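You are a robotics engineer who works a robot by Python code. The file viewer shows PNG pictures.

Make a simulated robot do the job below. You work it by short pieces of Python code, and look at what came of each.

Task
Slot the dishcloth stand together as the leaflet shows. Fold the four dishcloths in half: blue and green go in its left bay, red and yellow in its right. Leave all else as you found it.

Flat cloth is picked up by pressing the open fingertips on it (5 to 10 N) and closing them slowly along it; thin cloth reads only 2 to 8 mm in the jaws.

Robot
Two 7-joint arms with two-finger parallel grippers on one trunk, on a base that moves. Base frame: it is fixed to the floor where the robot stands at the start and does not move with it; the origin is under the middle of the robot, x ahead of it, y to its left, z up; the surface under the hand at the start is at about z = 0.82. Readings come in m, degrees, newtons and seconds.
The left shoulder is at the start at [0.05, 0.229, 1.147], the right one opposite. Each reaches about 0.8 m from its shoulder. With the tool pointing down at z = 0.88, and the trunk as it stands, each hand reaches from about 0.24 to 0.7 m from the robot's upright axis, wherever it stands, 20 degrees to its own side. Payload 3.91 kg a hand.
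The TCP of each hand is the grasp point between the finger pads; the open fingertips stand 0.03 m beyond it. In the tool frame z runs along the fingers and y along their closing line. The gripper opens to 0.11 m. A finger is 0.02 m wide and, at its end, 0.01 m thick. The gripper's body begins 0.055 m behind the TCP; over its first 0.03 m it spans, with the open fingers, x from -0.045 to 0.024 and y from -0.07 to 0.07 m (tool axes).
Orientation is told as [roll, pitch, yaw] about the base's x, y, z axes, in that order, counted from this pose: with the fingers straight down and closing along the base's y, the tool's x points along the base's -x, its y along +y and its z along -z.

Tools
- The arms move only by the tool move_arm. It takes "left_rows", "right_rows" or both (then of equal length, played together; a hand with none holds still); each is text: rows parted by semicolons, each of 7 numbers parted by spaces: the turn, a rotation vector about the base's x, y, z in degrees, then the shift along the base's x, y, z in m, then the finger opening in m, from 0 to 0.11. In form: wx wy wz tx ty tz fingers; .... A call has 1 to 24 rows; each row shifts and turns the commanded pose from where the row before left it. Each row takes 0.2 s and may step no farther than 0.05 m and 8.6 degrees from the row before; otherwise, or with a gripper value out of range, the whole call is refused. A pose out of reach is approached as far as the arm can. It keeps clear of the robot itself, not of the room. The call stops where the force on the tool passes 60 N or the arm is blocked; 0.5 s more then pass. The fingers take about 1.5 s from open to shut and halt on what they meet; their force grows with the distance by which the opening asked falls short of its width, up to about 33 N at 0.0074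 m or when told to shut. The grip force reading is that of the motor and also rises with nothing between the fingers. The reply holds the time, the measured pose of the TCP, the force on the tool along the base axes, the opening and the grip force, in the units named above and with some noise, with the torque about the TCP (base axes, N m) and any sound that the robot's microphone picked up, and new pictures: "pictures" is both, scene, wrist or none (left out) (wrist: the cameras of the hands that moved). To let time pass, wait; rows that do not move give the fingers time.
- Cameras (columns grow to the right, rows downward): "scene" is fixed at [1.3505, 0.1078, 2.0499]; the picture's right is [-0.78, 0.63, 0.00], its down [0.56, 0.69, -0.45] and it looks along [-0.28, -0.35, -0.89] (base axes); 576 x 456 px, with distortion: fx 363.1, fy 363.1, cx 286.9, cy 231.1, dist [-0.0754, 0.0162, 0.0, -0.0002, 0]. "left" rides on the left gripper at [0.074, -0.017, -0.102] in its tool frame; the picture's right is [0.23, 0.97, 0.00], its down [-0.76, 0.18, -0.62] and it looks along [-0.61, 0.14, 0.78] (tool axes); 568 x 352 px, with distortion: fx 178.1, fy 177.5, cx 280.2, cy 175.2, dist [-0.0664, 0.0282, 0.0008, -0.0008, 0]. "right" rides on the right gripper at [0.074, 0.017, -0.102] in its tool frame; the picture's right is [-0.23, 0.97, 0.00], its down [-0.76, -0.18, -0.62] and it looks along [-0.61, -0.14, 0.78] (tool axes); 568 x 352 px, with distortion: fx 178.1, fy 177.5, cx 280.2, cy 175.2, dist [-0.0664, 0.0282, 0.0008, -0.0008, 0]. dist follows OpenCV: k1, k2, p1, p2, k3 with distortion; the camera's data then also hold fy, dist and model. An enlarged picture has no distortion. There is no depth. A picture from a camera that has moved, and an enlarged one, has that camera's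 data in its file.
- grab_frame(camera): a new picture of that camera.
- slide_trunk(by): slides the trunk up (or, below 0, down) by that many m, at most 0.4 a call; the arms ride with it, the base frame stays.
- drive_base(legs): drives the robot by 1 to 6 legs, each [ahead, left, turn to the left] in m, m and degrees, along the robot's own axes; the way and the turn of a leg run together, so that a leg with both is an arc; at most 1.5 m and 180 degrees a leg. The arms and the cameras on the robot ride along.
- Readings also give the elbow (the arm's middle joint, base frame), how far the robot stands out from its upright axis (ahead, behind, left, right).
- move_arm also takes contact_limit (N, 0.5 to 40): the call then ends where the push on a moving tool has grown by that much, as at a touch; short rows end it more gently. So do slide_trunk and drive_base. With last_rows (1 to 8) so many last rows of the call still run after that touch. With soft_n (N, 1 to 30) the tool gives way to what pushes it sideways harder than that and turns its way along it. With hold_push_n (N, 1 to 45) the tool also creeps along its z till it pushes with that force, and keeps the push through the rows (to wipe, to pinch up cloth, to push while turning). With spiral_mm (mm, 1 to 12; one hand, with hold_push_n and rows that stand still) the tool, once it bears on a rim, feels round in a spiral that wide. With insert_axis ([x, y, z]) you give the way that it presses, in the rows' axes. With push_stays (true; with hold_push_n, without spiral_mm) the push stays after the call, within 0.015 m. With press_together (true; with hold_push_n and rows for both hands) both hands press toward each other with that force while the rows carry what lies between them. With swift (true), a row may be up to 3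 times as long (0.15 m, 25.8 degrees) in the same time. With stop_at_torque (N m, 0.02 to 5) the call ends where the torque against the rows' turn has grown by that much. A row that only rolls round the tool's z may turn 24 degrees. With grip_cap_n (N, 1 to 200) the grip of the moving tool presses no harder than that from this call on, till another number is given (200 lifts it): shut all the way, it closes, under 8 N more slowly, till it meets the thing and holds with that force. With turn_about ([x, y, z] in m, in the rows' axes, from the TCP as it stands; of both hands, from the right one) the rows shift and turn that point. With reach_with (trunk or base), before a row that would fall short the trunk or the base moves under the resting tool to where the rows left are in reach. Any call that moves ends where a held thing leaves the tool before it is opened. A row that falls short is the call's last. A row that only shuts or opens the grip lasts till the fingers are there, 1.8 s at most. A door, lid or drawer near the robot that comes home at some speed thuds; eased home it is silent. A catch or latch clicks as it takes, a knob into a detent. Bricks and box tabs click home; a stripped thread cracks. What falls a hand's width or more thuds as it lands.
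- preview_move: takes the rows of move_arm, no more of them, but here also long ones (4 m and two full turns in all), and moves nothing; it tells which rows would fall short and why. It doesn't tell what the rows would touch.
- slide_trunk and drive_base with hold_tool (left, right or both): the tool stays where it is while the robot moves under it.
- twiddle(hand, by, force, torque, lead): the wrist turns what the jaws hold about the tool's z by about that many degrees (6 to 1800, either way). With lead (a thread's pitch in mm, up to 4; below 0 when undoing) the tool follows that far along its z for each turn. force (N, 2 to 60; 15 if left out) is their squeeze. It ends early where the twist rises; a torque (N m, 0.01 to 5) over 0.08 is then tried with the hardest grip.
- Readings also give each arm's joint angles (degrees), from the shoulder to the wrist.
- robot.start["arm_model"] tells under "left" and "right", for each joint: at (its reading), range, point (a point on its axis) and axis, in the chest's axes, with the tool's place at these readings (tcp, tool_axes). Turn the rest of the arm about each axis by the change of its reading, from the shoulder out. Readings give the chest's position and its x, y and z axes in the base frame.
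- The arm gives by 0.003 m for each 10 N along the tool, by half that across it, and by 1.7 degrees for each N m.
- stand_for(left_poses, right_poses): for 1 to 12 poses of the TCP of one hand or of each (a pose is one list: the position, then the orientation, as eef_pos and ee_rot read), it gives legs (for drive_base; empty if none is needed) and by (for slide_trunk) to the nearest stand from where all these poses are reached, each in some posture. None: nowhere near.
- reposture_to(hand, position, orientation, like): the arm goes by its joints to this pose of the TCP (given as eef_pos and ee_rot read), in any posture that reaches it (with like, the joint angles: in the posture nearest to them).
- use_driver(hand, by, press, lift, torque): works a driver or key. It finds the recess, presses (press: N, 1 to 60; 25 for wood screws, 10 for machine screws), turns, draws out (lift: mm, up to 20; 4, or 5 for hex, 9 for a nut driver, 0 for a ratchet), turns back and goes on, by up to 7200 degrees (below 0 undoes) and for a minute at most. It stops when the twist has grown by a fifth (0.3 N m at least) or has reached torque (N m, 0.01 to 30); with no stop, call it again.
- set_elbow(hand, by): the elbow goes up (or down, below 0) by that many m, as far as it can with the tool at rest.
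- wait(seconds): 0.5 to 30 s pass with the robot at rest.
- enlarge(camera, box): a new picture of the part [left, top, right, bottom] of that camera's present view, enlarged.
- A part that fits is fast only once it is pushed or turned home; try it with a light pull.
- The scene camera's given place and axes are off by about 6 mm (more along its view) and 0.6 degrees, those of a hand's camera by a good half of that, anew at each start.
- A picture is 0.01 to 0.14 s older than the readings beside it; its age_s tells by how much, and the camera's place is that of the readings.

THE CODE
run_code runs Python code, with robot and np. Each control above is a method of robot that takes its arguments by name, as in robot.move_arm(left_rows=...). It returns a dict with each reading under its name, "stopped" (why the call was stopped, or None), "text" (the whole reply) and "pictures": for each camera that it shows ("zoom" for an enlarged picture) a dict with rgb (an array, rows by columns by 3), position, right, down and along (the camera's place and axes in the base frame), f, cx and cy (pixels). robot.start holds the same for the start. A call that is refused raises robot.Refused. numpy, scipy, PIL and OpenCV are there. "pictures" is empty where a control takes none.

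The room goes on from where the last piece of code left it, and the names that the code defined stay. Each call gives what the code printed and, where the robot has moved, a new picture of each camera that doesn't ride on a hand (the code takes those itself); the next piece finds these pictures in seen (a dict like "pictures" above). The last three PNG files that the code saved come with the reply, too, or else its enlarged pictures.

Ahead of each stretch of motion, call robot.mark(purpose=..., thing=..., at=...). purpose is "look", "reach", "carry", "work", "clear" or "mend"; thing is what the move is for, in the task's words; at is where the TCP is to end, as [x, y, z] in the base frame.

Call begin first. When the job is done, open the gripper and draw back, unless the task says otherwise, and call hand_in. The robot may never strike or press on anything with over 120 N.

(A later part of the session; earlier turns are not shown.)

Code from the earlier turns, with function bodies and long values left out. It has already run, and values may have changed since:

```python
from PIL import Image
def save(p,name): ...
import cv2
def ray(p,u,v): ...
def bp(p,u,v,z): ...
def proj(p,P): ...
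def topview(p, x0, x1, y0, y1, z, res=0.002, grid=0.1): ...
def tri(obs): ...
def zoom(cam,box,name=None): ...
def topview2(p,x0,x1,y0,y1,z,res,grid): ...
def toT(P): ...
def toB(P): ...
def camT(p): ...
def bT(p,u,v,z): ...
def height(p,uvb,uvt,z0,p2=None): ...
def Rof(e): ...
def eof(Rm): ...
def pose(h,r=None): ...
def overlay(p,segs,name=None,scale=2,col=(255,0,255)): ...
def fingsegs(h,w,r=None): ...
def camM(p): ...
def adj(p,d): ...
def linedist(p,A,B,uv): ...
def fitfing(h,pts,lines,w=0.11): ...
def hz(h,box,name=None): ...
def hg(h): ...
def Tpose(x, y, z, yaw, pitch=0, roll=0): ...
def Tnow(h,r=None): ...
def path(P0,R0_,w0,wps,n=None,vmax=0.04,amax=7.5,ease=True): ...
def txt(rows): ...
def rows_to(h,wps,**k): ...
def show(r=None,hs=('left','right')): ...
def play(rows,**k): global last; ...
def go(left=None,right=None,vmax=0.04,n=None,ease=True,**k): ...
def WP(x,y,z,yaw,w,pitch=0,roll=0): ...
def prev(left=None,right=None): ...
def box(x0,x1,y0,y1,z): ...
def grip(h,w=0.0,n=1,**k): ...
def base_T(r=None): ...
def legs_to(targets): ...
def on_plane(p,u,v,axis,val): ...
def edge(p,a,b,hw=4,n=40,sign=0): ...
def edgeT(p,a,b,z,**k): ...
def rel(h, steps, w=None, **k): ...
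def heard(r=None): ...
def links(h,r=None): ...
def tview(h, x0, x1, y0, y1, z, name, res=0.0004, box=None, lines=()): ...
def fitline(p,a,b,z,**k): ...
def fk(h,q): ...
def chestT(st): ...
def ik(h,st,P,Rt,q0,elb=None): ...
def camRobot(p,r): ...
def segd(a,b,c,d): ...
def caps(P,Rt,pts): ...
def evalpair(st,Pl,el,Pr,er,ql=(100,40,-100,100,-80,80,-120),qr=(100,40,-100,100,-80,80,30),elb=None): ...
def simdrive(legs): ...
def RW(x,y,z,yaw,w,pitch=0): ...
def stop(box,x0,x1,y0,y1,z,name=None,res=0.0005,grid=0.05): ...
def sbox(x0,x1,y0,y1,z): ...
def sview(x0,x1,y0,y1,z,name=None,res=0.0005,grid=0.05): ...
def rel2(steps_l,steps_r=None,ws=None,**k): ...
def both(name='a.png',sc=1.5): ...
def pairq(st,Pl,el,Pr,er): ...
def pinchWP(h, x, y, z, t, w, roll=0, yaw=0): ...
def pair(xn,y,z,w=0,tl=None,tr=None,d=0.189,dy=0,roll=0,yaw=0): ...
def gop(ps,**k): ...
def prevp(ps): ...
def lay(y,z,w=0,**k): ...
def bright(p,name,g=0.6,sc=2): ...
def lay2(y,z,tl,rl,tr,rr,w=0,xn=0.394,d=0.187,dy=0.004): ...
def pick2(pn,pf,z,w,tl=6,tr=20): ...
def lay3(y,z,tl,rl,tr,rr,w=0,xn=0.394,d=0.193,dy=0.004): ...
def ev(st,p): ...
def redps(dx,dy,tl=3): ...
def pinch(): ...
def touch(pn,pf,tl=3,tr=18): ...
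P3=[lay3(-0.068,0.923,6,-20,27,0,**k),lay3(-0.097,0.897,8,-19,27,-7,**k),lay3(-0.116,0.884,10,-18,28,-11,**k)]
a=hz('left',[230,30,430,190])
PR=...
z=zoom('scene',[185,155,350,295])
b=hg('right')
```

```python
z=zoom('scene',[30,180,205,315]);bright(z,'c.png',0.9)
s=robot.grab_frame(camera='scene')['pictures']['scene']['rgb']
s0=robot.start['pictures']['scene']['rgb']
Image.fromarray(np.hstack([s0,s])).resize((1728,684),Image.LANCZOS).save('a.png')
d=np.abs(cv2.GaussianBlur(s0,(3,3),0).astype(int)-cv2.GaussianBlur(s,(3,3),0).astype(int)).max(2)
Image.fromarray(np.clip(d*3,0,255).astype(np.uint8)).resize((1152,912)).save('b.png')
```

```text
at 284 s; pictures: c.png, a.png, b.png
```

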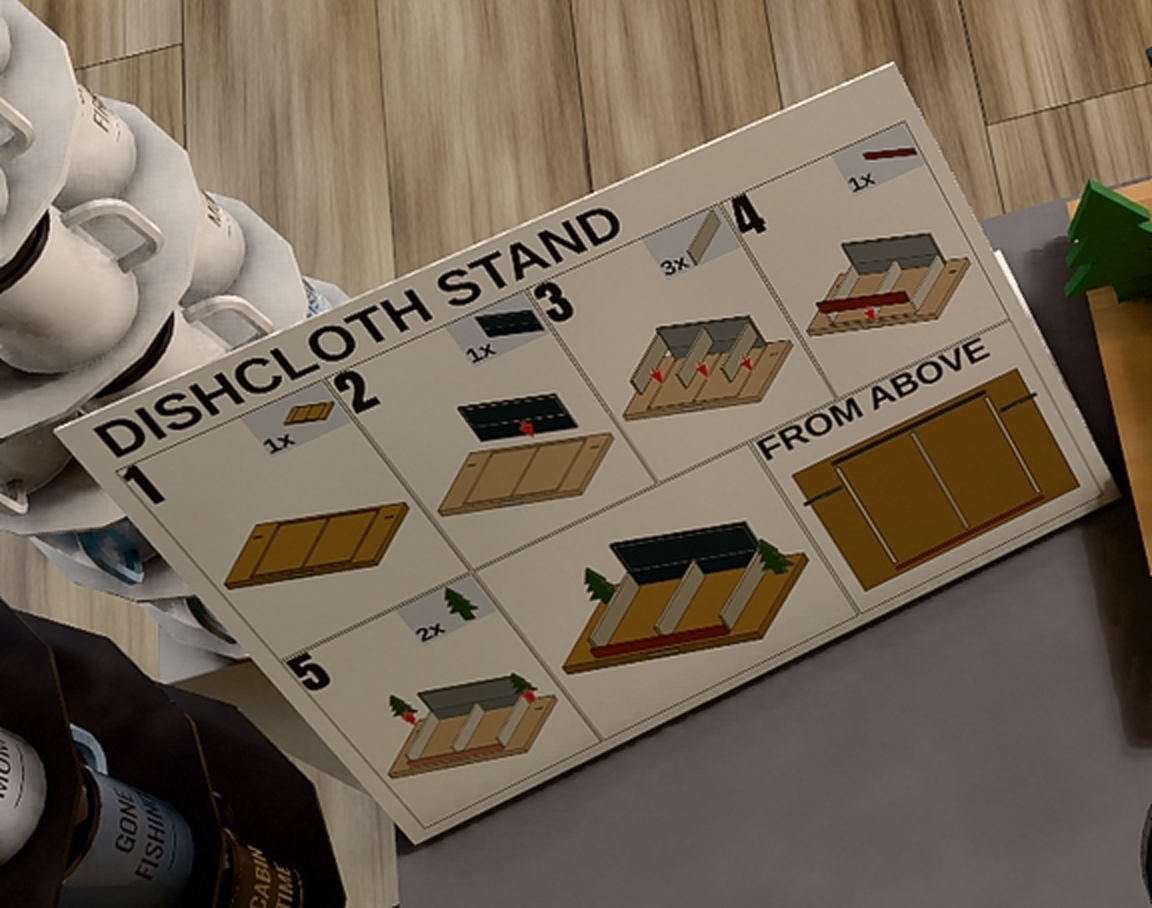

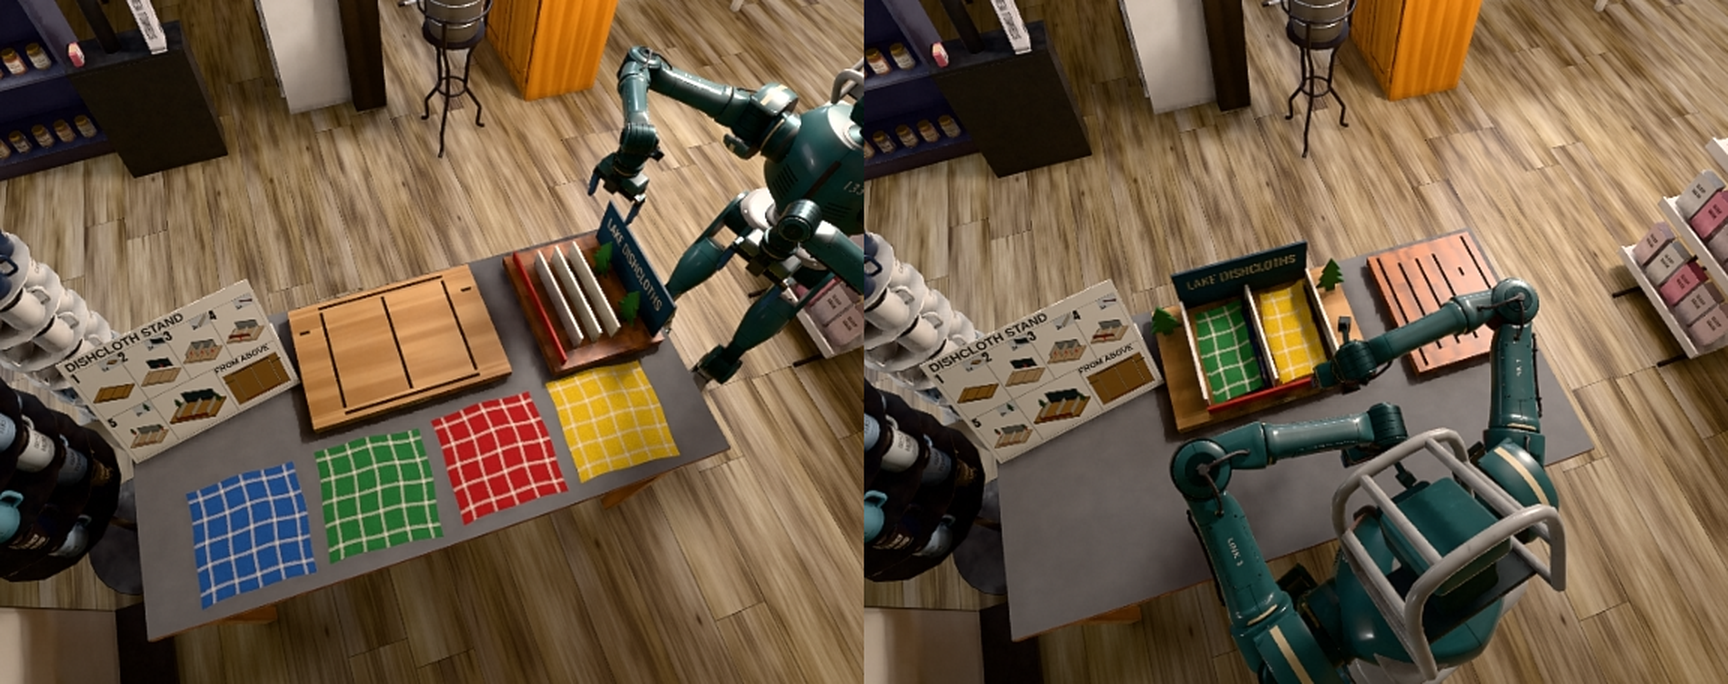

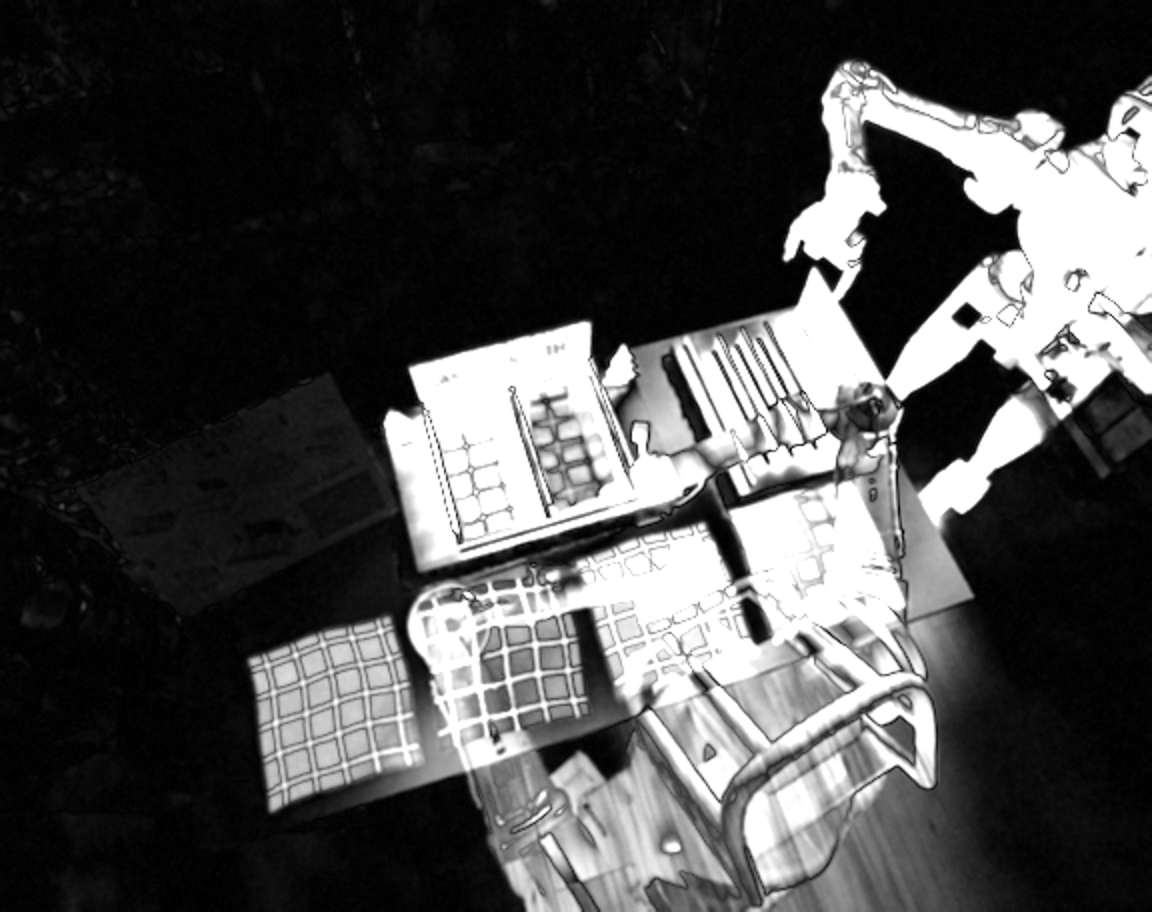

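Request:
hand_in()

```text
Handed in.
```

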